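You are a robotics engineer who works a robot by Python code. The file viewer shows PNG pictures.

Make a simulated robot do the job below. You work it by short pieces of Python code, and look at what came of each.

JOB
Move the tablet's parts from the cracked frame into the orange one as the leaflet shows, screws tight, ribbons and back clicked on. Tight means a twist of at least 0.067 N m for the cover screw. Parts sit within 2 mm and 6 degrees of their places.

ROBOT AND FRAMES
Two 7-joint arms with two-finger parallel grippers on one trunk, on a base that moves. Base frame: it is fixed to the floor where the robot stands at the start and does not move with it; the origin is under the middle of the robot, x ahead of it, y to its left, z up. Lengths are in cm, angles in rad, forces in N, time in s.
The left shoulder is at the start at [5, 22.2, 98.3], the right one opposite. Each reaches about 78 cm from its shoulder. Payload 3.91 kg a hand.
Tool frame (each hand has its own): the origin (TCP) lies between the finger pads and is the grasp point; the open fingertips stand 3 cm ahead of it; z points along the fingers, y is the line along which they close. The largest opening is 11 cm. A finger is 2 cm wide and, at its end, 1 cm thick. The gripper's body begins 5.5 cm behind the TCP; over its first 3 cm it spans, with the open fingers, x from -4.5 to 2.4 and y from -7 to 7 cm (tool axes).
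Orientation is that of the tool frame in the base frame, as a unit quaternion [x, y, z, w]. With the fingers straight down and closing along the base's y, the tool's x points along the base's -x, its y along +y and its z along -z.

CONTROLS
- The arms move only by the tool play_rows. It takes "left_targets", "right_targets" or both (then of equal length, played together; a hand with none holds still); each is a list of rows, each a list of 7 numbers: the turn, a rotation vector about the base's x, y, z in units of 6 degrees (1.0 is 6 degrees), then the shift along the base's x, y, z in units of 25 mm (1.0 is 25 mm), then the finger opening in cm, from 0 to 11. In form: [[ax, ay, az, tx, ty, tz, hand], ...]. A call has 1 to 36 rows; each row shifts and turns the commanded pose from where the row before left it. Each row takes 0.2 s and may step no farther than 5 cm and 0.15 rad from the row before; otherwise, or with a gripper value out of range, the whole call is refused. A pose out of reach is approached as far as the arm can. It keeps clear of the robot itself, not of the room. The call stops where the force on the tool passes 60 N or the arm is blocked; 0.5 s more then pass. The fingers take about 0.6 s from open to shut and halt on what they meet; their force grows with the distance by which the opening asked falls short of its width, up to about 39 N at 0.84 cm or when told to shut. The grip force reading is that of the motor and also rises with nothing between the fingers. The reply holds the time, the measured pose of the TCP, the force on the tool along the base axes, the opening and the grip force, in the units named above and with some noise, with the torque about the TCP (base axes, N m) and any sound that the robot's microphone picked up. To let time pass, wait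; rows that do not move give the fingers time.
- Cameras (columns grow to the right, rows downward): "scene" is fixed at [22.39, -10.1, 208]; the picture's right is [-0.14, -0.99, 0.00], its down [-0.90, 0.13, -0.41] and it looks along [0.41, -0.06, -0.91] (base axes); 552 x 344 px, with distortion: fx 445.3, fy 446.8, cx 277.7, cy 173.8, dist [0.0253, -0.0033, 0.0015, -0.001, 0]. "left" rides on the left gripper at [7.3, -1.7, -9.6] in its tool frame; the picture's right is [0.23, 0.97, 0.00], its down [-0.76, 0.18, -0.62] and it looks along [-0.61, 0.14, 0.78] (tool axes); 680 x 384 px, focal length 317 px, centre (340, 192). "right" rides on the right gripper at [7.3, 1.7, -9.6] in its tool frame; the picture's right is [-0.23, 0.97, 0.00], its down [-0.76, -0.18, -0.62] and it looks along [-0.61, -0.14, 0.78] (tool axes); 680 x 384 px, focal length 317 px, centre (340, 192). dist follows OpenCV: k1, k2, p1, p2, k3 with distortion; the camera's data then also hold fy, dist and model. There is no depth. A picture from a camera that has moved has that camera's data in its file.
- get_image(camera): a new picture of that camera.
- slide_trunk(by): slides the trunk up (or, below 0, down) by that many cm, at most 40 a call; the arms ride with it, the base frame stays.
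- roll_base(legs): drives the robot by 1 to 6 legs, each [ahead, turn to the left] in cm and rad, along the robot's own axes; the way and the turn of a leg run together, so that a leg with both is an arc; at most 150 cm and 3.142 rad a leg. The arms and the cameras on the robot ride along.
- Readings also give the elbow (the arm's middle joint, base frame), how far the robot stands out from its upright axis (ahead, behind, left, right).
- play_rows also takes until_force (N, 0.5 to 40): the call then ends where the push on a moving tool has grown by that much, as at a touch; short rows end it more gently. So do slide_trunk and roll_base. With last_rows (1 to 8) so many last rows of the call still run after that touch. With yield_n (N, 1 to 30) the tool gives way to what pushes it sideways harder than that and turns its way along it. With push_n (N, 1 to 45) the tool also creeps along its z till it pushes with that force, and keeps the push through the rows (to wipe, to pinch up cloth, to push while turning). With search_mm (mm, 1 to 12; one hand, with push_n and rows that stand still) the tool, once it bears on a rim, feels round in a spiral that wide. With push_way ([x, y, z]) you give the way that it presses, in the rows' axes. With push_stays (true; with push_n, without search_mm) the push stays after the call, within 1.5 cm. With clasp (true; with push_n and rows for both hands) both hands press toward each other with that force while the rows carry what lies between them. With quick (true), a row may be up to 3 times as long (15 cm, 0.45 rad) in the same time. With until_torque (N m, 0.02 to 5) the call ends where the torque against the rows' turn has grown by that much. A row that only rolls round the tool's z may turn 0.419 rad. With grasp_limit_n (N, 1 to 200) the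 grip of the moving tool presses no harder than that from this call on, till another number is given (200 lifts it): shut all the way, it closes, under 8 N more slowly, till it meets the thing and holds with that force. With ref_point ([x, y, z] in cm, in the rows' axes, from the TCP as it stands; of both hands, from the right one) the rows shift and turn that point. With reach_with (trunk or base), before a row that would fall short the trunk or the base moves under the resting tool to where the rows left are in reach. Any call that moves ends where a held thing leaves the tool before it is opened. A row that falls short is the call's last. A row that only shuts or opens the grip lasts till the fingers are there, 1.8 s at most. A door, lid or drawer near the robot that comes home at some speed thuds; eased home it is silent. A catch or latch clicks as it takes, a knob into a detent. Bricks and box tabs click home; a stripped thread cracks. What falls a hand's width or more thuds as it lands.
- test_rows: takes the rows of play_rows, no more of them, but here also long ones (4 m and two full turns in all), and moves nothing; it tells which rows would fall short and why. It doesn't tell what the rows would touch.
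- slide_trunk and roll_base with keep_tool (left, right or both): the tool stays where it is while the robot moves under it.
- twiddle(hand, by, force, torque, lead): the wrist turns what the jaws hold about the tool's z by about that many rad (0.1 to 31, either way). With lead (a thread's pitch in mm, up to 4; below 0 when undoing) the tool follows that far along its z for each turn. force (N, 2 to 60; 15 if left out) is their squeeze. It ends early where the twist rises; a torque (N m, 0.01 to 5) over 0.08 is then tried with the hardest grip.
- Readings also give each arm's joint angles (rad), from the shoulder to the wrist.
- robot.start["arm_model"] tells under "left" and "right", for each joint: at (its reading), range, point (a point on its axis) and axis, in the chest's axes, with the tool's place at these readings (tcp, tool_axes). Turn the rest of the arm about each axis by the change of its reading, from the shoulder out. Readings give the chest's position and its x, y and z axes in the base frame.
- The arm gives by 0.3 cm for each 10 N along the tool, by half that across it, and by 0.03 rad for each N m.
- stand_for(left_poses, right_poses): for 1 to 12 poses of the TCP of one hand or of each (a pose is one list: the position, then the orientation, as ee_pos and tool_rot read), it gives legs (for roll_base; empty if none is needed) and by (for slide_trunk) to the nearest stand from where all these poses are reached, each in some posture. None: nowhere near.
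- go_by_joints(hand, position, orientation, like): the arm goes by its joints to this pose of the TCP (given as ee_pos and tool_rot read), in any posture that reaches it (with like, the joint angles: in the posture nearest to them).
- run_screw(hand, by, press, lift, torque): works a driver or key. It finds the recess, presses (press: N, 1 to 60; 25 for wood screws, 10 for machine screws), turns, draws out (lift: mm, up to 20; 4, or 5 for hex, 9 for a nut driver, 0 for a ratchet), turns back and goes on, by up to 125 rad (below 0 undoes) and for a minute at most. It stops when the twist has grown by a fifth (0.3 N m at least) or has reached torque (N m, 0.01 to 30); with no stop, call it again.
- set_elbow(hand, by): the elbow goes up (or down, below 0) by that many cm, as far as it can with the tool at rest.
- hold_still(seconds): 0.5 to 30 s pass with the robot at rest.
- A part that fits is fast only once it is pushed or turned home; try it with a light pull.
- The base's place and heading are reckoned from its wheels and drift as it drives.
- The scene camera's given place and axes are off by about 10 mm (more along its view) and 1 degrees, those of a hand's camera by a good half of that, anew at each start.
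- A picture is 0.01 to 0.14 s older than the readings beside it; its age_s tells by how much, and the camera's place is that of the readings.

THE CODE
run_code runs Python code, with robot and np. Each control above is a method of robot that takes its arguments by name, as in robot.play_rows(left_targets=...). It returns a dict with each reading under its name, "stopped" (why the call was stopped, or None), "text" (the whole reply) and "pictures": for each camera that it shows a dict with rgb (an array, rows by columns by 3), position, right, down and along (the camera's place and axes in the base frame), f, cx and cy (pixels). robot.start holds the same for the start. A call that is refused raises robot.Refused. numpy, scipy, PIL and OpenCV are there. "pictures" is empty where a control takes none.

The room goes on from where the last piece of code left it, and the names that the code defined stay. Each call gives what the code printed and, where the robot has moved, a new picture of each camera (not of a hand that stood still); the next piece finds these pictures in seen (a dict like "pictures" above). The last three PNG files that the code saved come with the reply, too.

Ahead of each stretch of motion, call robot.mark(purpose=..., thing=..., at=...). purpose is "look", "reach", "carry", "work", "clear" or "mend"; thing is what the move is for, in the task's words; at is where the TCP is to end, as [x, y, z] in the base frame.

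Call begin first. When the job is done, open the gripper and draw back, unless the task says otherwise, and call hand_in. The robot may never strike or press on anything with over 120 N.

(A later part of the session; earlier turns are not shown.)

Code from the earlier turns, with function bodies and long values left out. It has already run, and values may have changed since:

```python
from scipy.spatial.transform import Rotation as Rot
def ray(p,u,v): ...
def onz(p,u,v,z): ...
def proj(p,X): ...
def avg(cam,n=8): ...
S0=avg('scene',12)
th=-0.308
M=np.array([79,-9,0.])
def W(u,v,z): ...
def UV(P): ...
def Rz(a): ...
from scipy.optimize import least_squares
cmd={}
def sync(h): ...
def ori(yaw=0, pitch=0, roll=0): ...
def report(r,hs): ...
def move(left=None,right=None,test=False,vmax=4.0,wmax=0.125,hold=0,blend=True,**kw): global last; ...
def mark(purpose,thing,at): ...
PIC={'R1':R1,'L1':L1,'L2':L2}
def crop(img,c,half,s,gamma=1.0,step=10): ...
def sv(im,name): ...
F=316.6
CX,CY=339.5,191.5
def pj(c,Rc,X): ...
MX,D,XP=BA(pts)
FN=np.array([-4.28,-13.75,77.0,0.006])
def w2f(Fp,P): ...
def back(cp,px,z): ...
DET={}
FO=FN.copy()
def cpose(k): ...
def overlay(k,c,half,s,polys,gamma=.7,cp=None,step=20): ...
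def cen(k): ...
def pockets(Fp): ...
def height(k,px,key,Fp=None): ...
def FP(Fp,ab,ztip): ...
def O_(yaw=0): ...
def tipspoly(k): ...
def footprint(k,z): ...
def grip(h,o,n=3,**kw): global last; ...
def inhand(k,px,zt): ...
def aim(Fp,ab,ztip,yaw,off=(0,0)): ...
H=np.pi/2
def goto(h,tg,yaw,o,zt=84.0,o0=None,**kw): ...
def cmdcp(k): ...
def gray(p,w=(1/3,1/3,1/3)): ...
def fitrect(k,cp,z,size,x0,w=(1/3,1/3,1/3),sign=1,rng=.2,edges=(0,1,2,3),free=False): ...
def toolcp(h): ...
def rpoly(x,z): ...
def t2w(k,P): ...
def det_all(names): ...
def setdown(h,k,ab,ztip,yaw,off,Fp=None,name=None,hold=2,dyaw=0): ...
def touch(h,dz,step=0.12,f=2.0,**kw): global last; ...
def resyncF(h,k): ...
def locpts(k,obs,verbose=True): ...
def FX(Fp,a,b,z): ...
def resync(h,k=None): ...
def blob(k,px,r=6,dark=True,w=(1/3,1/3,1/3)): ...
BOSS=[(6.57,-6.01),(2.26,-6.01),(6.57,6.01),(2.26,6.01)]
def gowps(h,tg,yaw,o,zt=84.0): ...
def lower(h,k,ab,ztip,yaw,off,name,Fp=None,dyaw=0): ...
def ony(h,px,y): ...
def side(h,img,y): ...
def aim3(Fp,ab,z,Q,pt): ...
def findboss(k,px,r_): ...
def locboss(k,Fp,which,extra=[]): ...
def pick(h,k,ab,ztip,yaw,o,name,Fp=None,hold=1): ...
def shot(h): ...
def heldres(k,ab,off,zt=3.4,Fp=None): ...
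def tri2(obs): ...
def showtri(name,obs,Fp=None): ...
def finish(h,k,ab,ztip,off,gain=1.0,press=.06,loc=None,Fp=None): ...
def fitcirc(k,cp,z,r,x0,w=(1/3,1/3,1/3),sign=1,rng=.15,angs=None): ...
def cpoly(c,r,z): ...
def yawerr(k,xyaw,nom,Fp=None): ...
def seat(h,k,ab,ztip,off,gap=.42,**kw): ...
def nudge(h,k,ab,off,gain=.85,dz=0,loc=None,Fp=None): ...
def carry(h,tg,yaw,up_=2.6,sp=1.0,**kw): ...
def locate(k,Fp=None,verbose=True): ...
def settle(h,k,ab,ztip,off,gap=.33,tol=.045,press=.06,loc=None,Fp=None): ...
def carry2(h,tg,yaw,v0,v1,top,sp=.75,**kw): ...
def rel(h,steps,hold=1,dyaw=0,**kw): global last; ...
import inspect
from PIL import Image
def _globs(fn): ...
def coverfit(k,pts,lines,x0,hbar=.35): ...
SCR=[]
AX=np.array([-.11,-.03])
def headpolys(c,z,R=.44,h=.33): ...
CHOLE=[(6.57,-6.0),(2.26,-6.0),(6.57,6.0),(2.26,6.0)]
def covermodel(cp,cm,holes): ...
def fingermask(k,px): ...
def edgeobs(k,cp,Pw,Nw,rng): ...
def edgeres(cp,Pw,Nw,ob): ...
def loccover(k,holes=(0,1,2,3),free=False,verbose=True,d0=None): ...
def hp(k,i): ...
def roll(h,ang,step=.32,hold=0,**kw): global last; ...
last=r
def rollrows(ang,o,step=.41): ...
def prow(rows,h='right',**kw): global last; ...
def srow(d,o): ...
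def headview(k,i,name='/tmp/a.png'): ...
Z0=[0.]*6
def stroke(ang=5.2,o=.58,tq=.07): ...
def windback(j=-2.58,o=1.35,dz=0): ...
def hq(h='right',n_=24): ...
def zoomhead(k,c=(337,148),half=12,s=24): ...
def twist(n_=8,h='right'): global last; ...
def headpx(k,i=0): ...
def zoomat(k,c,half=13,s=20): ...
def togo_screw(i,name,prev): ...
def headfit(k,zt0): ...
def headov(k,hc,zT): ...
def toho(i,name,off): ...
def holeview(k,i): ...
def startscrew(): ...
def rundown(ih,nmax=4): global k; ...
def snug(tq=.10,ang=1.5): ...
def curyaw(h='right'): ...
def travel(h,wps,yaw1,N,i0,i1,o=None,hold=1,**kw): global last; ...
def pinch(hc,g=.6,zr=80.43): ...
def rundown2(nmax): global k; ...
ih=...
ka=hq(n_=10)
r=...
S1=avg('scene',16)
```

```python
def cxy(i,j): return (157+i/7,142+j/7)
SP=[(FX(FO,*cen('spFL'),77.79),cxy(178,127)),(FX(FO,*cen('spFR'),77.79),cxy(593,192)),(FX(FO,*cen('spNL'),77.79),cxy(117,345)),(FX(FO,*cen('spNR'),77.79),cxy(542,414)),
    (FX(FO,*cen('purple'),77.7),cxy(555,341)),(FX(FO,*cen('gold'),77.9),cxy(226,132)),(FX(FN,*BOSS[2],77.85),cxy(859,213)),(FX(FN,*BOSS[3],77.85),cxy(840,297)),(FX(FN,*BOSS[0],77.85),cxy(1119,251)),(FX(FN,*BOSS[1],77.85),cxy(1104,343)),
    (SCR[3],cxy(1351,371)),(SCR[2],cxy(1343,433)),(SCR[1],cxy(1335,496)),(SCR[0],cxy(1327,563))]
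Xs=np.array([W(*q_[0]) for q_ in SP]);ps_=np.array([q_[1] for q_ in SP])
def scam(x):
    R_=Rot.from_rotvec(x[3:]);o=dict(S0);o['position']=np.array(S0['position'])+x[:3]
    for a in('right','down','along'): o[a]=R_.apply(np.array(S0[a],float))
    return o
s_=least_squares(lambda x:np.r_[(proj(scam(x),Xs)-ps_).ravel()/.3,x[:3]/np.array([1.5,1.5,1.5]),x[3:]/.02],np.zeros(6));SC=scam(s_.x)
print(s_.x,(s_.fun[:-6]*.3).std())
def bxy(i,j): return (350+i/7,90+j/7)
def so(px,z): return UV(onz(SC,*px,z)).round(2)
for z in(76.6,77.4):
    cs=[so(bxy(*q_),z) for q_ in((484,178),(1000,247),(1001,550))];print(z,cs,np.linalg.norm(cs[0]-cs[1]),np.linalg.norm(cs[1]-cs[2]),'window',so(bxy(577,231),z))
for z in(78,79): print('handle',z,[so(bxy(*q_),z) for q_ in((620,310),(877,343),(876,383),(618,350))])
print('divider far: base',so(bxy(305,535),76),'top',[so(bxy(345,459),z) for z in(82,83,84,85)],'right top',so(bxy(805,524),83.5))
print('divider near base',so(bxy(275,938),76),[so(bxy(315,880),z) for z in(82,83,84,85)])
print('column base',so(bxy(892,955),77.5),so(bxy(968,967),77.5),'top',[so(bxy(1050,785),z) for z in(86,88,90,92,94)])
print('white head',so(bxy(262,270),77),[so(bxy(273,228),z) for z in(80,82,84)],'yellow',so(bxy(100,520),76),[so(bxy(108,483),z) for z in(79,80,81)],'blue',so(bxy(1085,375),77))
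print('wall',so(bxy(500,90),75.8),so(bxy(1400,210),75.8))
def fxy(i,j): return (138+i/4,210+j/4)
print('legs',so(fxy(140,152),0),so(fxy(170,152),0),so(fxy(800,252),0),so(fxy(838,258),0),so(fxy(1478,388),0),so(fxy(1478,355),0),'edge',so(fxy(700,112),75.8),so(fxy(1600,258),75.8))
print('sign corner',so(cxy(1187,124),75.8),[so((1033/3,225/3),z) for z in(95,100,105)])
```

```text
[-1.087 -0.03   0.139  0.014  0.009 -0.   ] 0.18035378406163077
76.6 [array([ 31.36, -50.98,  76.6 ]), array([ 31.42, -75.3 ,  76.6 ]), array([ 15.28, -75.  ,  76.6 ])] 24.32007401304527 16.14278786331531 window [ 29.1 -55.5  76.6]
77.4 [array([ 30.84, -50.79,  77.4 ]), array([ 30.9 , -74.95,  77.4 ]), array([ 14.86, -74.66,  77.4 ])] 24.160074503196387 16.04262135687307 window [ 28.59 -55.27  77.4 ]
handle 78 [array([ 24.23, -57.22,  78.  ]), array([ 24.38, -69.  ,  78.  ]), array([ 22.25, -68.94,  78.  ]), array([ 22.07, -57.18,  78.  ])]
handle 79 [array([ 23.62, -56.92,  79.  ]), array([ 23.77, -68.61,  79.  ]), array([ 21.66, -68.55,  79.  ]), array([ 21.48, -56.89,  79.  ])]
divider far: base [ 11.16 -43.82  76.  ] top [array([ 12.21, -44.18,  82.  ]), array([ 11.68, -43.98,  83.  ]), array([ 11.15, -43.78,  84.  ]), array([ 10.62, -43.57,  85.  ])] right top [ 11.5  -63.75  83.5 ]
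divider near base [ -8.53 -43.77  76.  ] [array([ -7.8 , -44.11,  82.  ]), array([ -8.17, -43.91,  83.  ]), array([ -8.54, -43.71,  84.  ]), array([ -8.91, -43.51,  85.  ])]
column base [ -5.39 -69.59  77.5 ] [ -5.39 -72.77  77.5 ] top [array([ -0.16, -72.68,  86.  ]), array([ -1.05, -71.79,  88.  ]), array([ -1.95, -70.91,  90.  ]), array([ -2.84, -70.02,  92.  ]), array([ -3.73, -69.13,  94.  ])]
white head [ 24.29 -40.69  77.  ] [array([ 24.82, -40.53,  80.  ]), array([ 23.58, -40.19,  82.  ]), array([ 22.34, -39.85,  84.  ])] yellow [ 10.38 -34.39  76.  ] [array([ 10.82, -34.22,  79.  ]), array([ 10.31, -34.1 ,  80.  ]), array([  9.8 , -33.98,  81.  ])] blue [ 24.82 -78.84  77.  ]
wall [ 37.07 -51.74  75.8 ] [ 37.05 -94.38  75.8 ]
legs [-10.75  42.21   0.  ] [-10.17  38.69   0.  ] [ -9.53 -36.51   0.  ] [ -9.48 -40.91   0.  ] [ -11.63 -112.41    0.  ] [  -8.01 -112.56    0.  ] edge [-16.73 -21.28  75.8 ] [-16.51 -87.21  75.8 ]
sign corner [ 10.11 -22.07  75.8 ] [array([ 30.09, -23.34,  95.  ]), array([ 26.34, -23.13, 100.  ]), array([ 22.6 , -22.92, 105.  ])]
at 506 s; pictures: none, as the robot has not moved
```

```python
def so1(i,j,z): return UV(onz(SC,i/3,j/3,z)).round(1)
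print('wheel',[so1(887,985,z) for z in(5,12,20)],'chassis',[so1(868,890,z) for z in(15,25,35)],[so1(830,935,z) for z in(15,25,35)])
print('column',[so1(750,900,z) for z in(70,80,90)],[so1(535,870,z) for z in(70,80,90)])
def P7(u,v,z,yaw,pitch=0): return [float(x) for x in W(u,v,z)]+[float(x) for x in ori(yaw,pitch).as_quat()]
def standinfo(r):
    x,y,h=last['robot x, y, heading']
    for a,t in r.get('legs') or []:
        if abs(t)<1e-6: x+=a*np.cos(h);y+=a*np.sin(h)
        else: x+=a/t*(np.sin(h+t)-np.sin(h));y-=a/t*(np.cos(h+t)-np.cos(h))
        h+=t
    print(r['text'].replace('\n',' | '),'-> base',UV([x,y,0])[:2].round(1),'heading',round(h-th,2))
print(UV([*last['robot x, y, heading'][:2],0]))
for hand,yaw in(('right',-H),('right',H),('left',H),('left',-H)):
    for ps in([P7(22.9,-62.8,80.7,yaw)],[P7(22.9,-62.8,80.7,yaw),P7(22.9,-62.8,91,yaw),P7(-4.3,-13.7,82,yaw)]):
        print(hand,round(yaw,2),len(ps),end=' ');standinfo(robot.stand_for(**{hand+'_poses':ps}))
am=robot.start['arm_model']['left'];print(am)
```

```text
wheel [array([-37.1, -20.8,   5. ]), array([-37.7, -20.7,  12. ]), array([-38.4, -20.6,  20. ])] chassis [array([-26. , -16.1,  15. ]), array([-27.5, -16.3,  25. ]), array([-29. , -16.4,  35. ])] [array([-32.8, -11.9,  15. ]), array([-34. , -12.2,  25. ]), array([-35.1, -12.6,  35. ])]
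column [array([-37.1,  -5.3,  70. ]), array([-38.3,  -6.3,  80. ]), array([-39.6,  -7.2,  90. ])] [array([-37.8,  16.7,  70. ]), array([-39. ,  14.2,  80. ]), array([-40.2,  11.6,  90. ])]
[-37.551   0.542   0.   ]
right -1.57 1 legs: [[0.0, -1.571], [60.0, 0.0], [0.0, 2.094]] | by: 0.0 -> base [-37.4 -59.5] heading 0.53
right -1.57 3 legs: [[0.0, 1.405], [-45.62, 0.0], [0.0, -0.358]] | by: 0.0 -> base [-44.9 -44.5] heading 1.05
right 1.57 1 legs: [[0.0, -1.571], [60.0, 0.0], [0.0, 2.094]] | by: 0.0 -> base [-37.4 -59.5] heading 0.53
right 1.57 3 legs: [[0.0, 1.405], [-45.62, 0.0], [0.0, -0.358]] | by: 0.0 -> base [-44.9 -44.5] heading 1.05
left 1.57 1 legs: [[0.0, -1.571], [67.5, 0.0], [0.0, 1.047]] | by: 0.0 -> base [-37.4 -67. ] heading -0.52
left 1.57 3 legs: [[0.0, -1.571], [67.5, 0.0], [0.0, 1.047]] | by: 0.0 -> base [-37.4 -67. ] heading -0.52
left -1.57 1 legs: [[0.0, -1.571], [67.5, 0.0], [0.0, 1.047]] | by: 0.0 -> base [-37.4 -67. ] heading -0.52
left -1.57 3 legs: [[0.0, -1.571], [67.5, 0.0], [0.0, 1.047]] | by: 0.0 -> base [-37.4 -67. ] heading -0.52
{'at': [2.19719, 0.60929, -1.44199, 1.59436, -0.99798, 2.00992, -1.98915], 'range': [[-1.15192, 2.96706], [-0.40143, 2.56563], [-2.56563, 2.56563], [0.03491, 2.51327], [-2.86234, 2.86234], [-2.00713, 2.00713], [-3.00197, 3.00197]], 'point': [[5.0, 15.78, 0.0], [5.0, 22.22, 0.0], [10.93, 27.33, 4.29], [25.54, 37.63, 15.18], [30.29, 31.12, 20.08], [37.51, 14.93, 28.41], [37.51, 14.93, 22.91]], 'axis': [[0.0, -1.0, 0.0], [-0.5862, 0.0, 0.8102], [-0.6643, -0.5723, -0.4807], [0.6409, -0.1053, -0.7603], [-0.3688, 0.8265, -0.4254], [0.9131, 0.4077, 0.0004], [-0.0004, 0.0001, 1.0]], 'slides': [False, False, False, False, False, False, False], 'tcp': [37.52, 14.93, 9.41], 'tool_axes': [[-1.0, -0.0015, -0.0004], [-0.0015,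 1.0, -0.0001], [0.0004, -0.0001, -1.0]]}
at 506 s; pictures: scene
```

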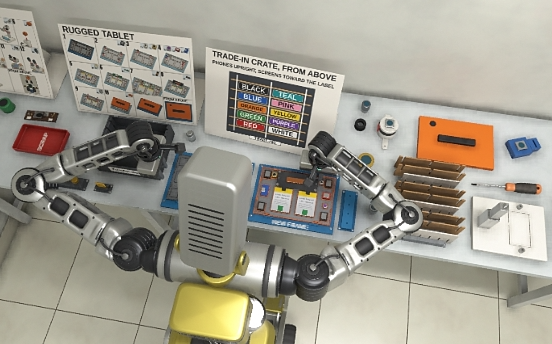

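```python
sv(np.vstack([np.hstack([PIC[a]['rgb'],PIC[b]['rgb']]) for a,b in(('R191','R157'),('R153','R151'),('L158','L162'))]),'/tmp/a.png')
sv(np.vstack([np.hstack([PIC[a]['rgb'],PIC[b]['rgb']]) for a,b in(('R1','L1'),('L2','R3'),('R128','R11'))]),'/tmp/b.png')
```

```text
at 506 s; pictures: a.png, b.png
```

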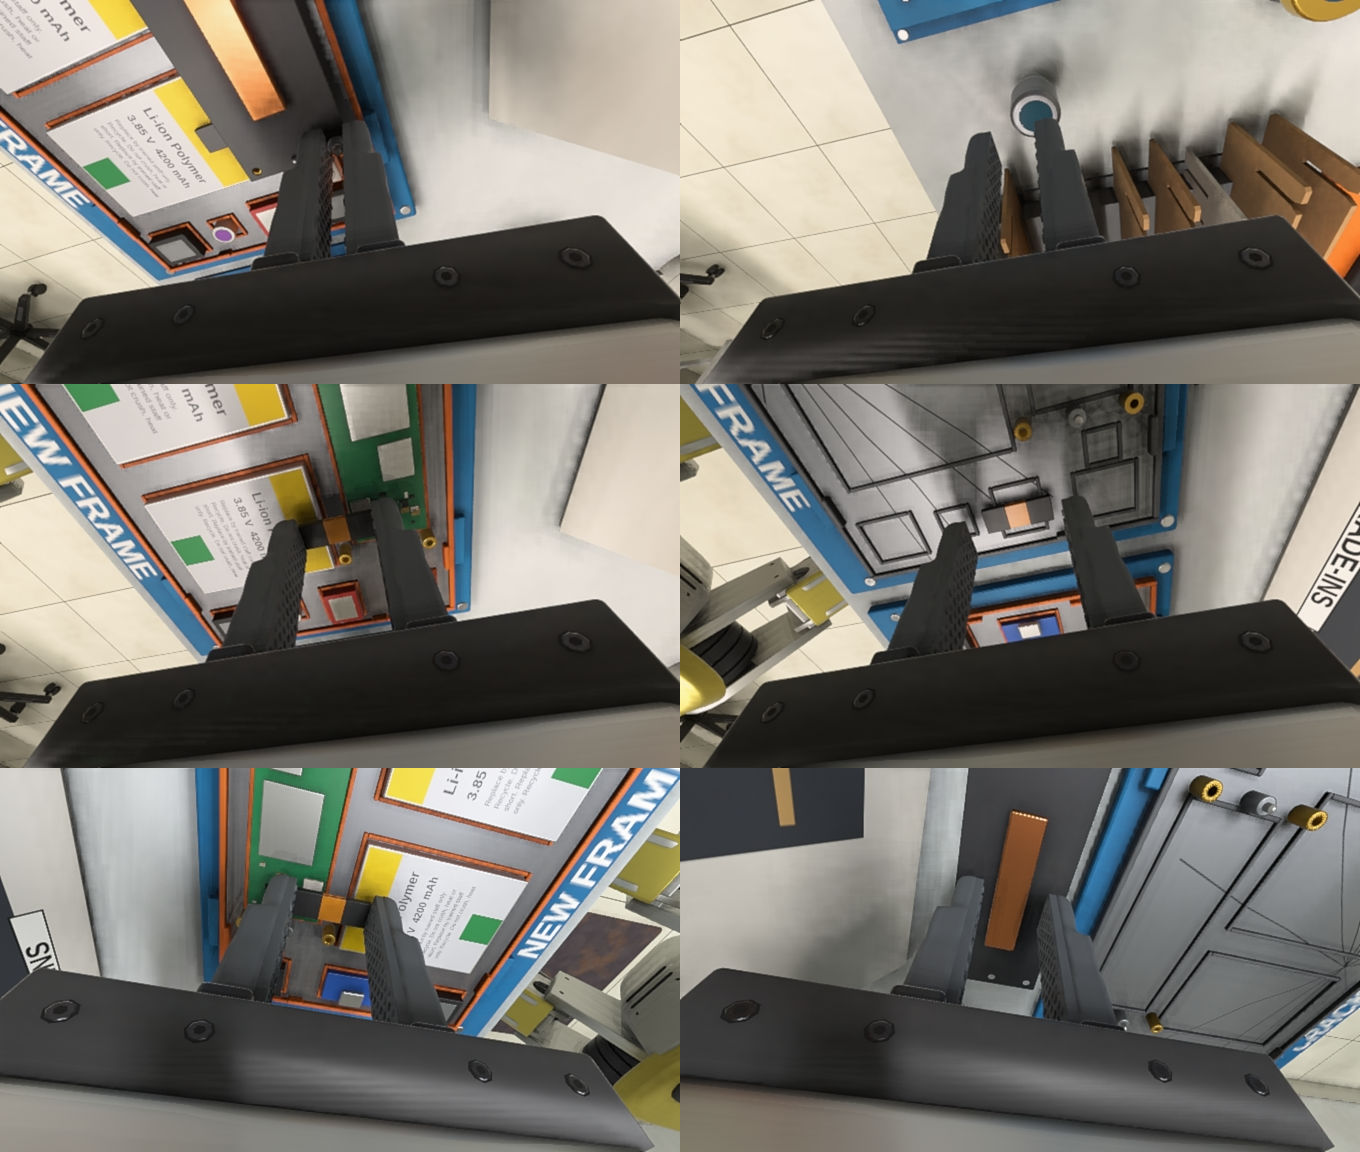

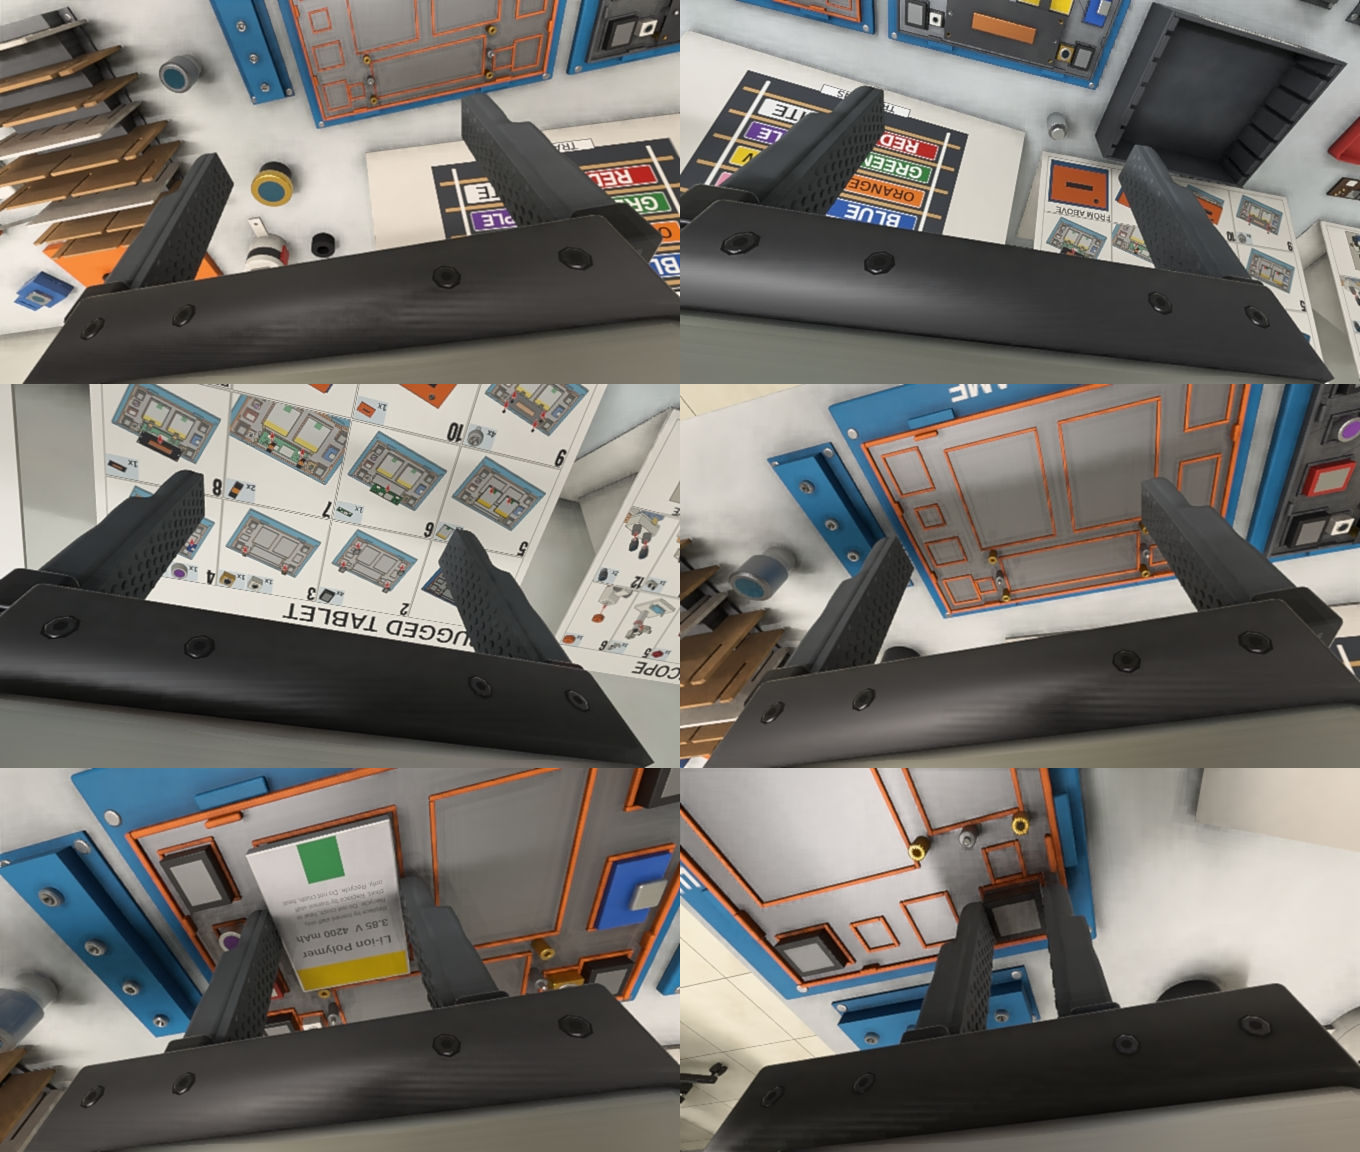

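```python
for q_,px in(('R191',(37,289)),('R191',(20,328)),('R157',(37,272)),('R153',(52,305)),('R153',(10,332)),('R153',(2,268)),('R11',(38,303))):
    print(q_,px,back(cpose(q_),px,4.)[0].round(0))
def rayb(k,px):
    c,Rc=cpose(k);d=Rc.apply([(px[0]-CX)/F,(px[1]-CY)/F,1]);return c,d/np.linalg.norm(d)
for nm,(q_,px) in dict(R_linktip=('R151',(108,180)),R_yellow=('R151',(160,215)),R_low=('R151',(148,238)),L_tip=('L158',(535,215)),L_yellow=('L158',(505,238))).items():
    c,d=rayb(q_,px);print(nm,[(c+d*(z-c[2])/d[2]).round(1).tolist() for z in(10,20,30,40,50,60)])
sv(np.hstack([crop(PIC['R151']['rgb'],(90,200),(90,140),4,.8,step=40),crop(PIC['L158']['rgb'],(590,200),(90,140),4,.8,step=40)]),'/tmp/a.png')
```

```text
R191 (37, 289) [-169.  -80.    4.]
R191 (20, 328) [-208. -102.    4.]
R157 (37, 272) [-171. -116.    4.]
R153 (52, 305) [-171. -114.    4.]
R153 (10, 332) [-214. -131.    4.]
R153 (2, 268) [-169.  -85.    4.]
R11 (38, 303) [-171. -115.    4.]
R_linktip [[-86.4, -29.3, 10.0], [-76.0, -24.3, 20.0], [-65.5, -19.2, 30.0], [-55.0, -14.2, 40.0], [-44.5, -9.1, 50.0], [-34.0, -4.1, 60.0]]
R_yellow [[-79.4, -46.8, 10.0], [-69.8, -39.6, 20.0], [-60.2, -32.4, 30.0], [-50.6, -25.2, 40.0], [-40.9, -18.0, 50.0], [-31.3, -10.8, 60.0]]
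R_low [[-90.5, -56.0, 10.0], [-79.5, -47.6, 20.0], [-68.5, -39.3, 30.0], [-57.5, -31.0, 40.0], [-46.6, -22.7, 50.0], [-35.6, -14.3, 60.0]]
L_tip [[-83.3, 40.7, 10.0], [-73.1, 33.6, 20.0], [-63.0, 26.5, 30.0], [-52.8, 19.5, 40.0], [-42.6, 12.4, 50.0], [-32.4, 5.3, 60.0]]
L_yellow [[-79.4, 53.5, 10.0], [-69.7, 44.8, 20.0], [-60.0, 36.2, 30.0], [-50.3, 27.5, 40.0], [-40.6, 18.8, 50.0], [-30.9, 10.2, 60.0]]
at 506 s; pictures: a.png
```

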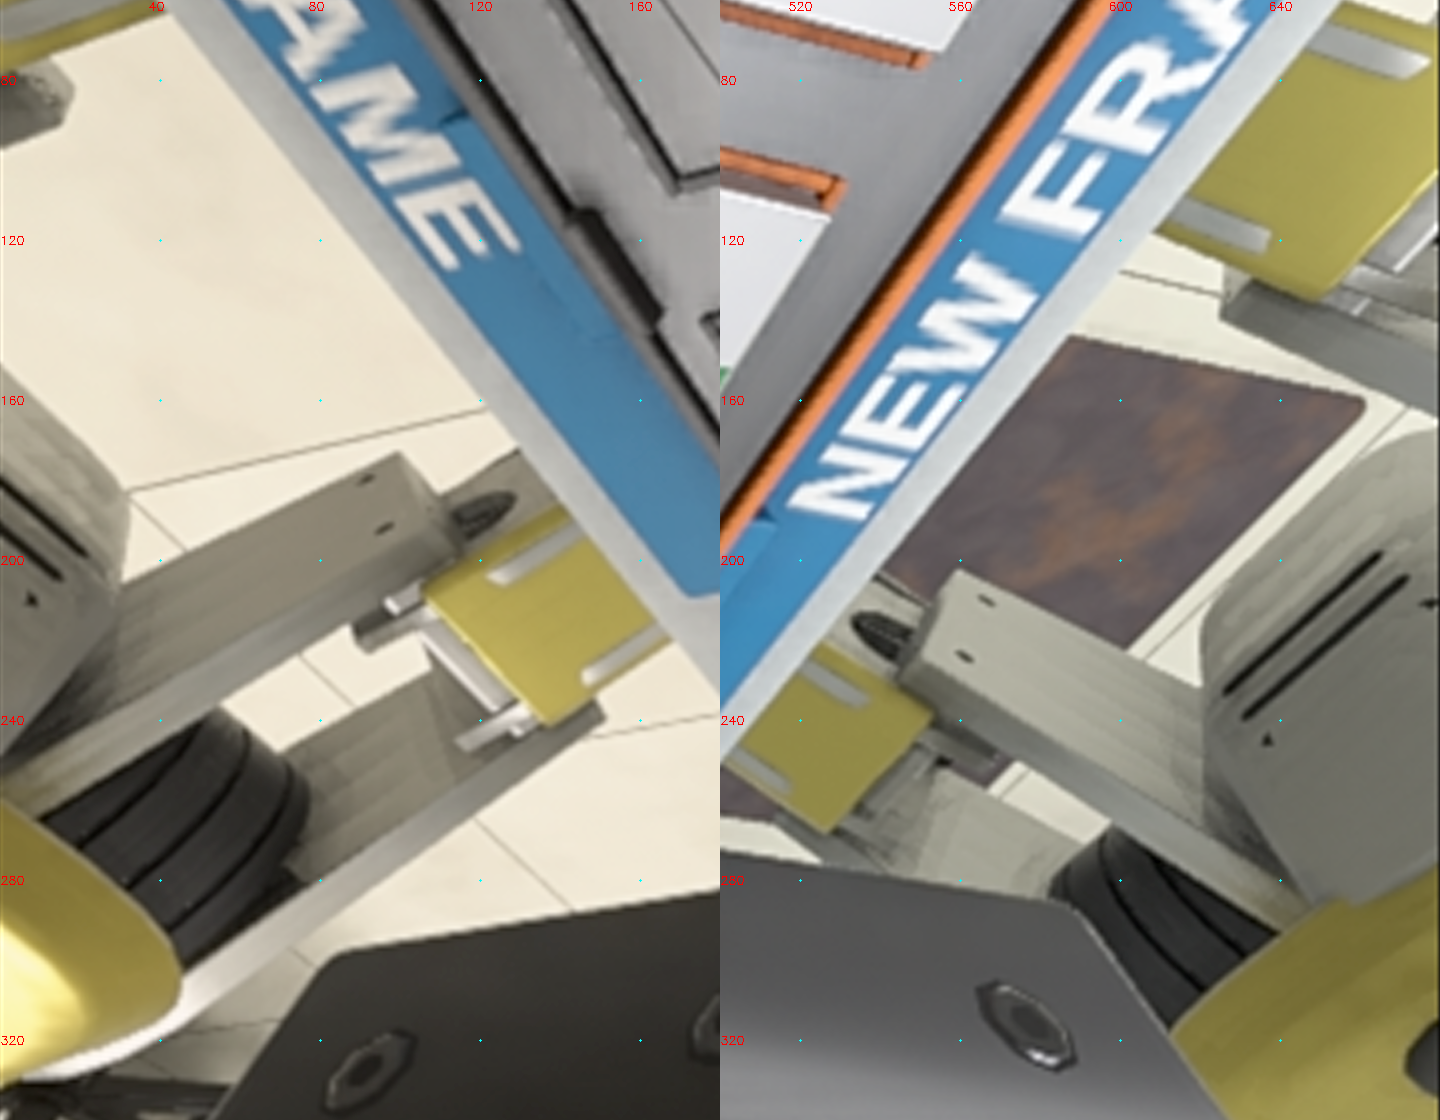

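```python
mark('clear','cover screw 1',cmd['right'][0]+[0,0,2.2])
prow([Z0+[1.7],srow((0,0,.8),1.7),srow((0,0,1.4),1.7)])
mark('reach','orange back',W(22.9,-62.8,81))
r=robot.slide_trunk(by=9);last=r;sync('left');sync('right');report(r,['left','right'])
print([ln for ln in r['text'].split('\n') if 'elbow' in ln or 'stands' in ln],UV(r['right_elbow']),UV(r['left_elbow']))
kF=hq(n_=10);loccover(kF,holes=[])
```

```text
t=507.1 stop=None
 right uvz=[  2.346 -19.811  83.79 ] err=[0. 0. 0.] rerr=[0. 0. 0.] F=[-0.4  0.6  0.8] T=[-0.01  0.02  0.  ] op=1.73 g=0.1 j=[ 1.41  0.88 -1.23  1.97 -1.58  1.81 -2.02]
  >> right joints allow a turn about the tool's z of: [4.887, -0.873]
t=508.8 stop=None
 left uvz=[-7.169 26.    99.03 ] err=[0. 0. 0.] rerr=[0. 0. 0.] F=[-0.4  0.5  0.1] T=[-0.01 -0.   -0.02] op=2.52 g=0.1 j=[ 2.13  1.22 -1.78  2.27 -1.21  1.7  -0.52]
 right uvz=[  2.283 -19.842  92.64 ] err=[0. 0. 0.] rerr=[0. 0. 0.] F=[-0.5 -0.4  0.3] T=[0.   0.   0.02] op=1.73 g=0.1 j=[ 1.41  0.88 -1.24  1.97 -1.58  1.8  -2.02]
['left_elbow: [72.17, 45.61, 113.81]', 'right_elbow: [53.78, -46.58, 105.03]', 'stands out: [45.0, 29.3, 55.8, 50.7]'] [-12.641 -43.457 105.03 ] [-23.064  49.97  113.81 ]
R236 n 25 [ 0  0  0  0  0 24  0  1] rms px 0.1 d [-0.113  0.084  0.001  0.001  0.    -0.003]  sd [0.047 0.059 0.144] 
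  tcp [  2.158 -19.719  92.654] minus cmd [-0.125  0.123  0.014]
at 509 s; pictures: scene, right, left
```

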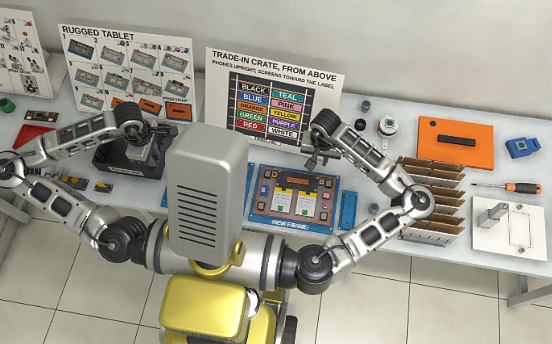

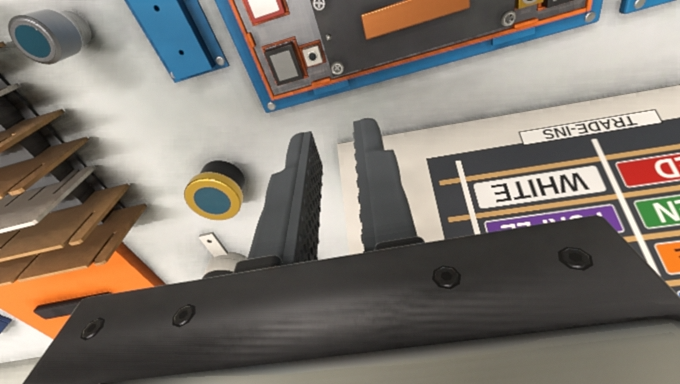

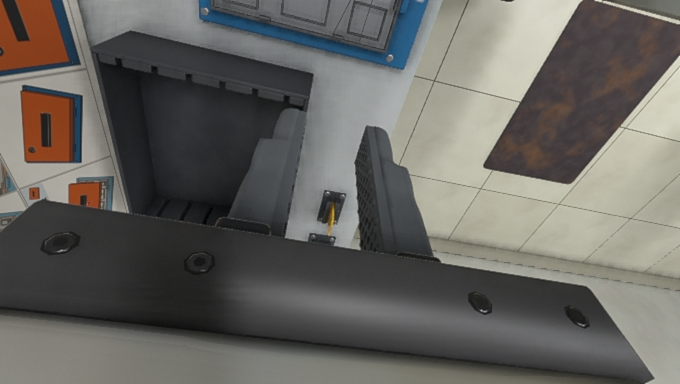

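```python
r=robot.roll_base(legs=[[-6,1.571],[-26.5,0],[7,-1.22]]);last=r;sync('left');sync('right');report(r,['left','right'])
print([ln for ln in r['text'].split('\n') if 'elbow' in ln or 'stands' in ln or 'robot x' in ln],UV(r['right_elbow']),UV(r['left_elbow']))
x_,y_,h_=r['robot x, y, heading'];print(UV([x_,y_,0]),h_-th)
k=hq(n_=10)
sv(overlay(k,(340,192),(340,192),2,pockets(FN),step=100),'/tmp/a.png')
```

```text
t=517.7 stop=None
 left uvz=[-18.656  11.737  98.94 ] err=[0. 0. 0.] rerr=[0. 0. 0.] F=[ 0.1 -0.9 -1. ] T=[0.02 0.02 0.02] op=2.52 g=0.1 j=[ 2.13  1.22 -1.78  2.27 -1.21  1.7  -0.52]
 right uvz=[  7.162 -27.262  92.61 ] err=[0. 0. 0.] rerr=[0. 0. 0.] F=[0.7 0.5 0.1] T=[ 0.    0.   -0.02] op=1.73 g=0.1 j=[ 1.41  0.88 -1.23  1.97 -1.58  1.81 -2.02]
['left_elbow: [47.49, 30.55, 113.61]', 'right_elbow: [63.99, -62.25, 105.06]', 'robot x, y, heading: [35.64, -19.72, 0.069]', 'stands out: [45.0, 29.3, 55.8, 50.7]'] [  1.839 -55.294 105.06 ] [-42.017  28.136 113.61 ]
[-38.07 -23.36   0.  ] 0.377
at 518 s; pictures: scene, right, left, a.png
```

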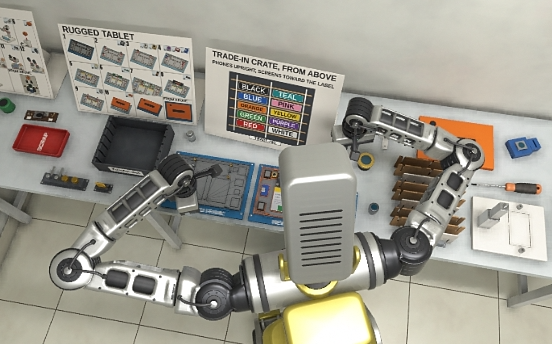

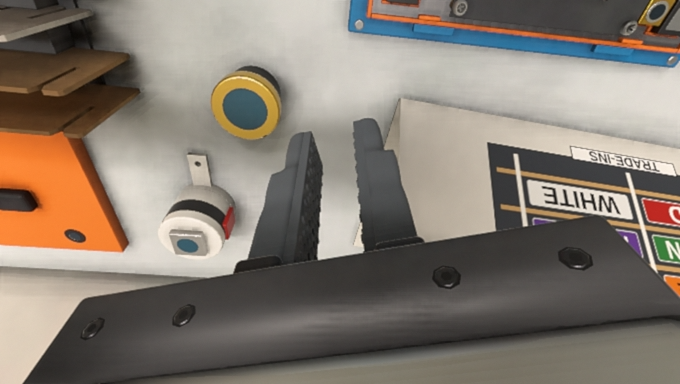

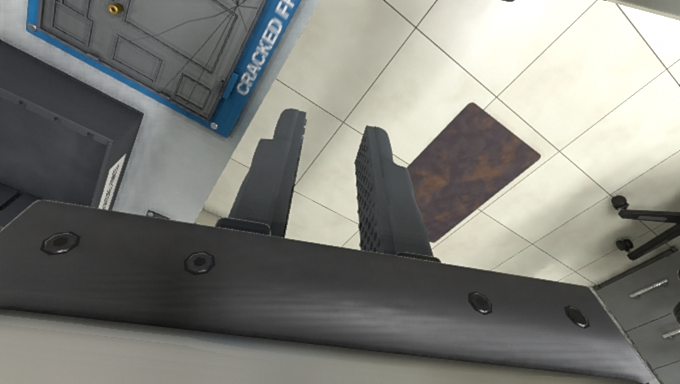

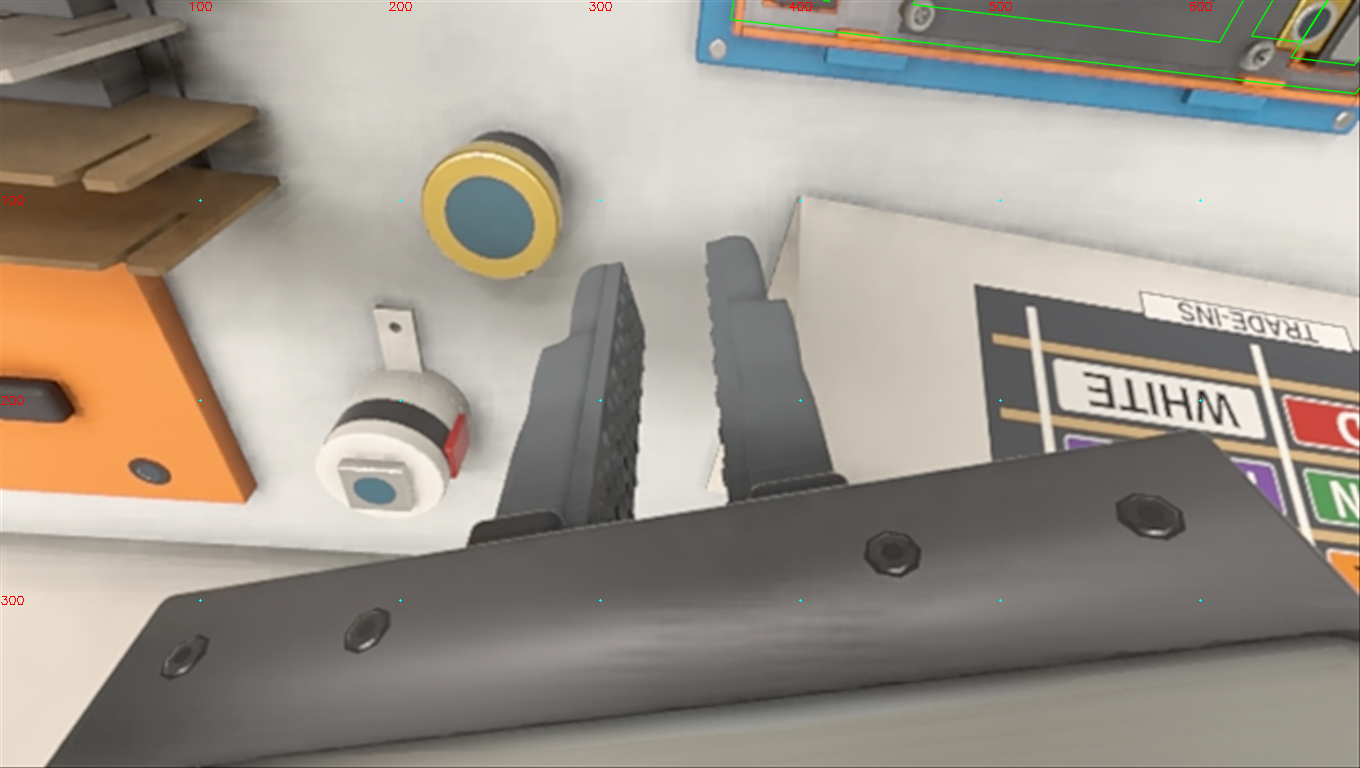

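```python
kN=k
for q_ in list(PIC):
    if q_!=kN and 'hand' in PIC[q_] and 'cp' not in PIC[q_]:
        try: PIC[q_]['cp']=cpose(q_)
        except Exception: pass
good=[q_ for q_ in DET if len(DET[q_])>=120 and q_ in D];print(good)
RIV0={'FR':(8.4,-12.4),'FL':(8.4,12.4),'NR':(-8.5,-12.4),'NL':(-8.5,12.4)}
def findriv(q_,X):
    cp_=cpose(q_);px=pj(*cp_,X)[0]
    if not(14<px[0]<666 and 14<px[1]<370) or fingermask(q_,px[None]+np.array([[0,0],[9,0],[-9,0],[0,9],[0,-9]])).any(): return None
    im=PIC[q_]['rgb'].astype(float);Gc=im[...,0]/(im[...,2]+1);yy,xx=np.mgrid[:384,:680];rad=.33*F/np.linalg.norm(X-cp_[0])*1.35;c=px.copy()
    for it in range(4):
        w_=(np.hypot(xx-c[0],yy-c[1])<rad)&(Gc>.78)&(im[...,0]<im[...,2]*1.25)
        if w_.sum()<10: return None
        c=np.array([xx[w_].mean(),yy[w_].mean()])
    return c
tiles=[];RIV={}
for nm,ab_ in RIV0.items():
    X=FX(FN,*ab_,76.6);ob=[]
    for q_ in good:
        c=findriv(q_,X)
        if c is not None: ob.append((q_,*c))
    print(nm,len(ob),[o_[0] for o_ in ob])
    for it in range(3):
        X_,e_=tri2(ob);rs_=np.array([np.linalg.norm(pj(*cpose(o_[0]),X_)[0]-o_[1:]) for o_ in ob]);keep_=rs_<max(.8,2*np.median(rs_));ob=[o_ for o_,kk in zip(ob,keep_) if kk]
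    X_,e_=tri2(ob);RIV[nm]=X_;print(nm,X_,w2f(FN,X_)[0],round(e_,3),len(ob))
```

```text
['R1', 'R3', 'L6', 'L7', 'L10', 'R4', 'L11', 'R5', 'R6', 'R7', 'R8', 'R11', 'R12', 'R14', 'R15', 'R16', 'R19', 'R20', 'R21', 'R22', 'R23', 'R24', 'R25', 'R26', 'L19', 'L101', 'L102', 'L106', 'L107', 'R113', 'R114', 'R115', 'R116', 'R128', 'R129', 'R130', 'R131', 'R132', 'R135', 'R140', 'R141', 'R148', 'R149', 'R153', 'R154', 'R155', 'R156', 'L158', 'L159', 'L160', 'L161']
Traceback (most recent call last):
  File "code204", line 22, in <module>
    c=findriv(q_,X)
  File "code204", line 11, in findriv
    if not(14<px[0]<666 and 14<px[1]<370) or fingermask(q_,px[None]+np.array([[0,0],[9,0],[-9,0],[0,9],[0,-9]])).any(): return None
                                             ~~~~~~~~~~^^^^^^^^^^^^^^^^^^^^^^^^^^^^^^^^^^^^^^^^^^^^^^^^^^^^^^^^^
  File "code147", line 23, in fingermask
    p=PIC[k];cp=toolcp(p['hand']);o=p['open']/2;m=np.zeros((384,680),np.uint8)
                                    ~^^^^^^^^
KeyError: 'open'
at 518 s; pictures: none, as the robot has not moved
```

```python
good=[q_ for q_ in good if 'open' in PIC[q_]]
RIV={}
for nm,ab_ in RIV0.items():
    X=FX(FN,*ab_,76.6);ob=[]
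    for q_ in good:
        c=findriv(q_,X)
        if c is not None: ob.append((q_,*c))
    print(nm,len(ob),[o_[0] for o_ in ob])
    if len(ob)<2: continue
    for it in range(3):
        X_,e_=tri2(ob);rs_=np.array([np.linalg.norm(pj(*cpose(o_[0]),X_)[0]-o_[1:]) for o_ in ob]);keep_=rs_<max(.8,1.7*np.median(rs_));ob=[o_ for o_,kk in zip(ob,keep_) if kk]
    X_,e_=tri2(ob);RIV[nm]=X_;print(nm,X_,w2f(FN,X_)[0],round(e_,3),len(ob))
kL=shot('left')
sv(np.hstack([crop(PIC[kN]['rgb'],c_,(15,15),10,.8,step=5) for c_ in((358,24),(672,60),(460,10),(630,28))]),'/tmp/a.png')
sv(np.hstack([crop(PIC[kL]['rgb'],c_,(15,15),10,.8,step=5) for c_ in((214,126),(33,29),(116,12))]),'/tmp/b.png')
```

```text
FR 7 ['R3', 'R4', 'R113', 'R114', 'R115', 'R116', 'R153']
FR [  4.203 -26.065  76.732] [  8.554 -12.302  -0.272] 0.151 7
FL 2 ['L106', 'L107']
FL [ 4.513 -1.206 76.321] [ 8.729 12.558 -0.684] 0.002 2
NR 26 ['R3', 'R4', 'R7', 'R8', 'R11', 'R12', 'R14', 'R15', 'R16', 'R19', 'R20', 'R21', 'R22', 'R23', 'R24', 'R25', 'R26', 'R113', 'R114', 'R115', 'R116', 'R128', 'R129', 'R130', 'R131', 'R132']
NR [-12.963 -26.067  76.614] [ -8.612 -12.397  -0.391] 0.043 15
NL 11 ['L6', 'L7', 'L10', 'L11', 'R5', 'R6', 'L19', 'L101', 'L102', 'L106', 'L107']
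NL [-12.816  -1.28   76.593] [-8.599 12.39  -0.412] 0.043 9
at 518 s; pictures: a.png, b.png
```

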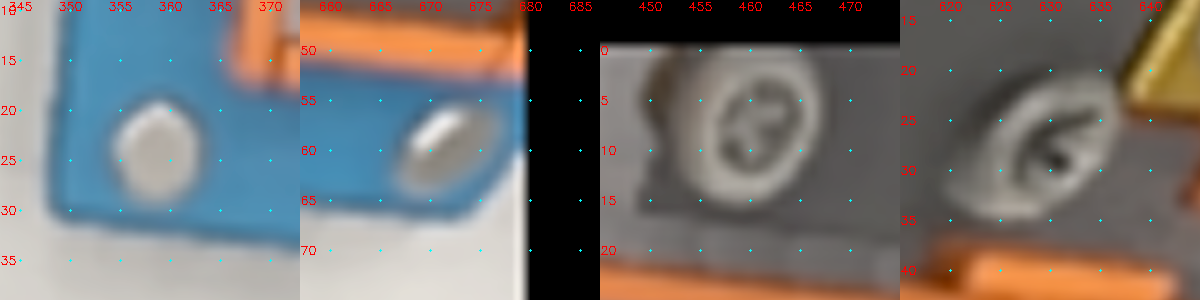

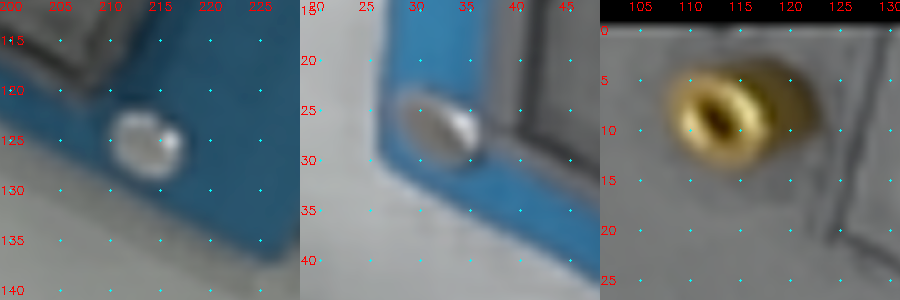

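```python
OB=[(kN,FX(FN,8.6,-12.4,76.6),(358.5,24.3)),(kN,FX(FN,8.6,12.4,76.6),(672,59.7)),(kN,FX(FN,6.58,-6.0,78.45),(461.2,7.2)),(kN,FX(FN,6.58,6.01,78.45),(630.3,27.7)),
    (kL,FX(FO,-8.6,12.4,76.6),(213.7,125.5)),(kL,FX(FO,8.6,12.4,76.6),(32.2,26.8)),(kL,FX(FO,2.26,6.01,77.85),(112.8,8.8))]
def corr(x,cp_): R_=Rz(x[2]);return R_.apply(cp_[0])+[x[0],x[1],x[3]],R_*cp_[1]
def rs_(x): return np.concatenate([pj(*corr(x,cpose(q_)),X)[0]-px for q_,X,px in OB])
s_=least_squares(rs_,np.zeros(4));print(s_.x,s_.fun.round(1))
DR=s_.x.copy()
# new bench frame: real = Rz(d)*old + t
M_old,th_old=M.copy(),th
th=th_old-DR[2];n=np.array([np.cos(th),np.sin(th),0.]);l=np.array([-np.sin(th),np.cos(th),0.]);Rb=Rz(th)
M=M_old-DR[0]*n-DR[1]*l
print(M,th,[np.round(pj(*cpose(q_),X)[0]-px,1).tolist() for q_,X,px in OB])
sync('left');sync('right');print(UV(cmd['right'][0]),UV(cmd['left'][0]),curyaw())
sv(crop(PIC[kN]['rgb'],(70,195),(70,70),8,.8,step=10),'/tmp/a.png')
```

```text
[-0.181 -0.28  -0.006  0.167] [ 0.6  0.7  0.3 -0.9 -0.5  0.3  0.2 -0.8 -0.5 -0.9 -0.5  0.2  0.2 -0.3]
[79.256 -8.786  0.   ] -0.301738284017902 [[0.7, 1.1], [2.0, -0.2], [0.3, 0.7], [2.0, -0.3], [-1.0, -0.2], [-1.9, 0.6], [-0.9, 0.0]]
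[  6.81  -27.586  92.61 ] [-18.763  11.573  98.94 ] 0.32973656685622466
at 518 s; pictures: a.png
```

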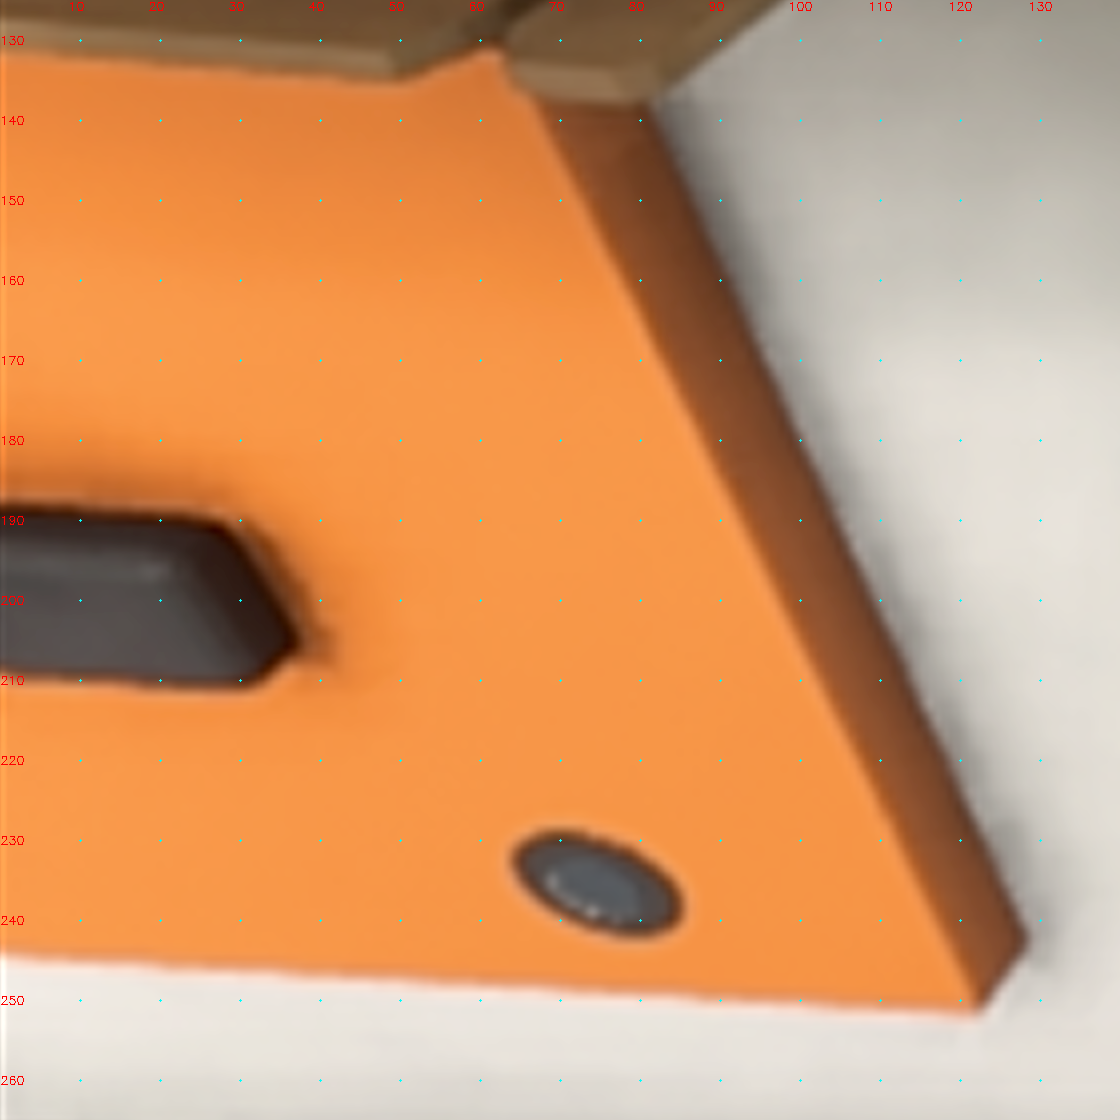

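```python
D[kN]=np.array([0,0,DR[3],0,0,0.]);cpN=cpose(kN)
pb=back(cpN,(128.5,242.5),75.8)[0];print('bottom corner',pb,'left edge',back(cpN,(82,139),75.8)[0])
for z in(77.0,77.2,77.4,77.6): print(z,'top corner',back(cpN,(122.5,252),z)[0].round(2),'far edge',back(cpN,(0,244.6),z)[0].round(2),'left',back(cpN,(66.5,138),z)[0].round(2),'window',back(cpN,(74.7,235.5),z)[0].round(2),'handle base',back(cpN,(37.5,205.5),z)[0].round(2),back(cpN,(29,190.5),z)[0].round(2))
for z in(78,78.4,78.8): print(z,'handle far top',back(cpN,(31.5,211.3),z)[0].round(2),back(cpN,(0,209.3),z)[0].round(2))
print(robot.stand_for(right_poses=[P7(22.9,-62.8,80.7,-H),P7(22.9,-62.8,91,-H),P7(-4.3,-13.7,82,-H)])['text'])
```

```text
bottom corner [ 30.709 -51.021  75.8  ] left edge [ 16.365 -50.808  75.8  ]
77.0 top corner [ 31.08 -51.23  77.  ] far edge [ 30.94 -64.97  77.  ] left [ 15.62 -51.12  77.  ] window [ 28.61 -55.7   77.  ] handle base [ 24.23 -57.65  77.  ] [ 22.2 -57.5  77. ]
77.2 top corner [ 30.83 -51.05  77.2 ] far edge [ 30.69 -64.68  77.2 ] left [ 15.49 -50.94  77.2 ] window [ 28.38 -55.48  77.2 ] handle base [ 24.03 -57.42  77.2 ] [ 22.02 -57.27  77.2 ]
77.4 top corner [ 30.58 -50.87  77.4 ] far edge [ 30.44 -64.39  77.4 ] left [ 15.37 -50.76  77.4 ] window [ 28.15 -55.26  77.4 ] handle base [ 23.84 -57.18  77.4 ] [ 21.84 -57.04  77.4 ]
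77.6 top corner [ 30.33 -50.69  77.6 ] far edge [ 30.2 -64.1  77.6] left [ 15.24 -50.58  77.6 ] window [ 27.92 -55.04  77.6 ] handle base [ 23.65 -56.95  77.6 ] [ 21.66 -56.81  77.6 ]
78 handle far top [ 24.13 -57.48  78.  ] [ 24.12 -60.51  78.  ]
78.4 handle far top [ 23.73 -57.    78.4 ] [ 23.72 -59.98  78.4 ]
78.8 handle far top [ 23.32 -56.52  78.8 ] [ 23.31 -59.45  78.8 ]
legs: [[0.0, 0.785], [-10.61, 0.0], [0.0, -0.262]]
by: 0.0
at 518 s; pictures: scene
```

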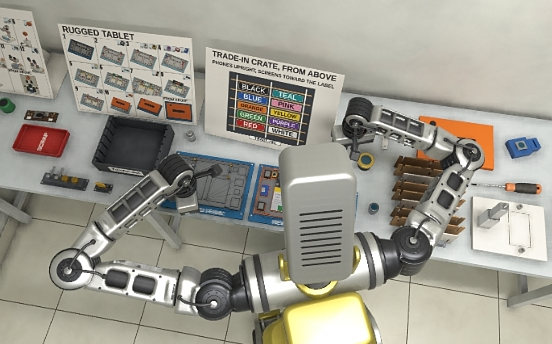

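```python
tgB=W(22.8,-62.4,80.65)
p0=cmd['right'][0]
wps=[(W(15,-42,92.6),O_(-.6),4.5,3.2),(W(22.8,-61,89.5),O_(-H),4.5,3.2),(W(22.8,-62.4,86.5),None,4.5,1.8)]
move(right=wps,test=True)
move(right=wps+[(tgB,None,None,2.0),(W(22.8,-62.4,91.5),None,None,4.0)],test=True)
```

```text
19 every row is in reach
24 every row is in reach
at 518 s; pictures: scene
```

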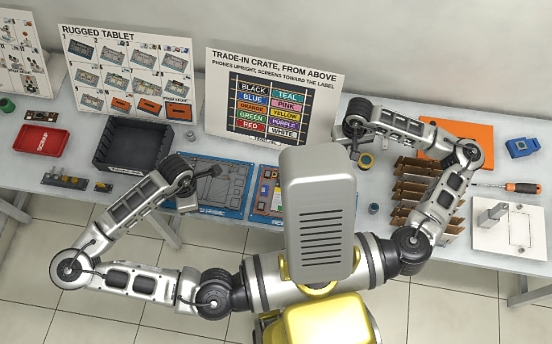

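```python
mark('reach','orange back',tgB)
move(right=wps,hold=1)
k=hq(n_=10);print(k,UV(last['right_elbow']))
BKC=np.array([22.75,-63.05,0.0])
def backpolys(c,zt=77.27,hh=1.05):
    def rp(sz,z): return rpoly(np.array([c[0],c[1],c[2],*sz]),z)
    return [(rp((16,24),zt),(0,255,0)),(rp((16,24),zt-1.47),(0,255,255)),(rp((2.05,11.7),zt+hh),(0,0,255))]
sv(overlay(k,(340,150),(340,150),2,backpolys(BKC),step=50),'/tmp/a.png')
```

```text
t=521.8 stop=None
 right uvz=[ 22.624 -62.379  86.55 ] err=[-0.176  0.021  0.05 ] rerr=[-0.001 -0.004  0.002] F=[-0.3 -0.5 -0.3] T=[ 0.01 -0.01 -0.01] op=4.53 g=0.1 j=[ 1.23  1.29 -1.17  1.1  -1.69  1.59 -1.41]
  >> right joints allow a turn about the tool's z of: [4.363, -1.571]
R239 [ -6.417 -65.008 105.1  ]
at 522 s; pictures: scene, right, a.png
```

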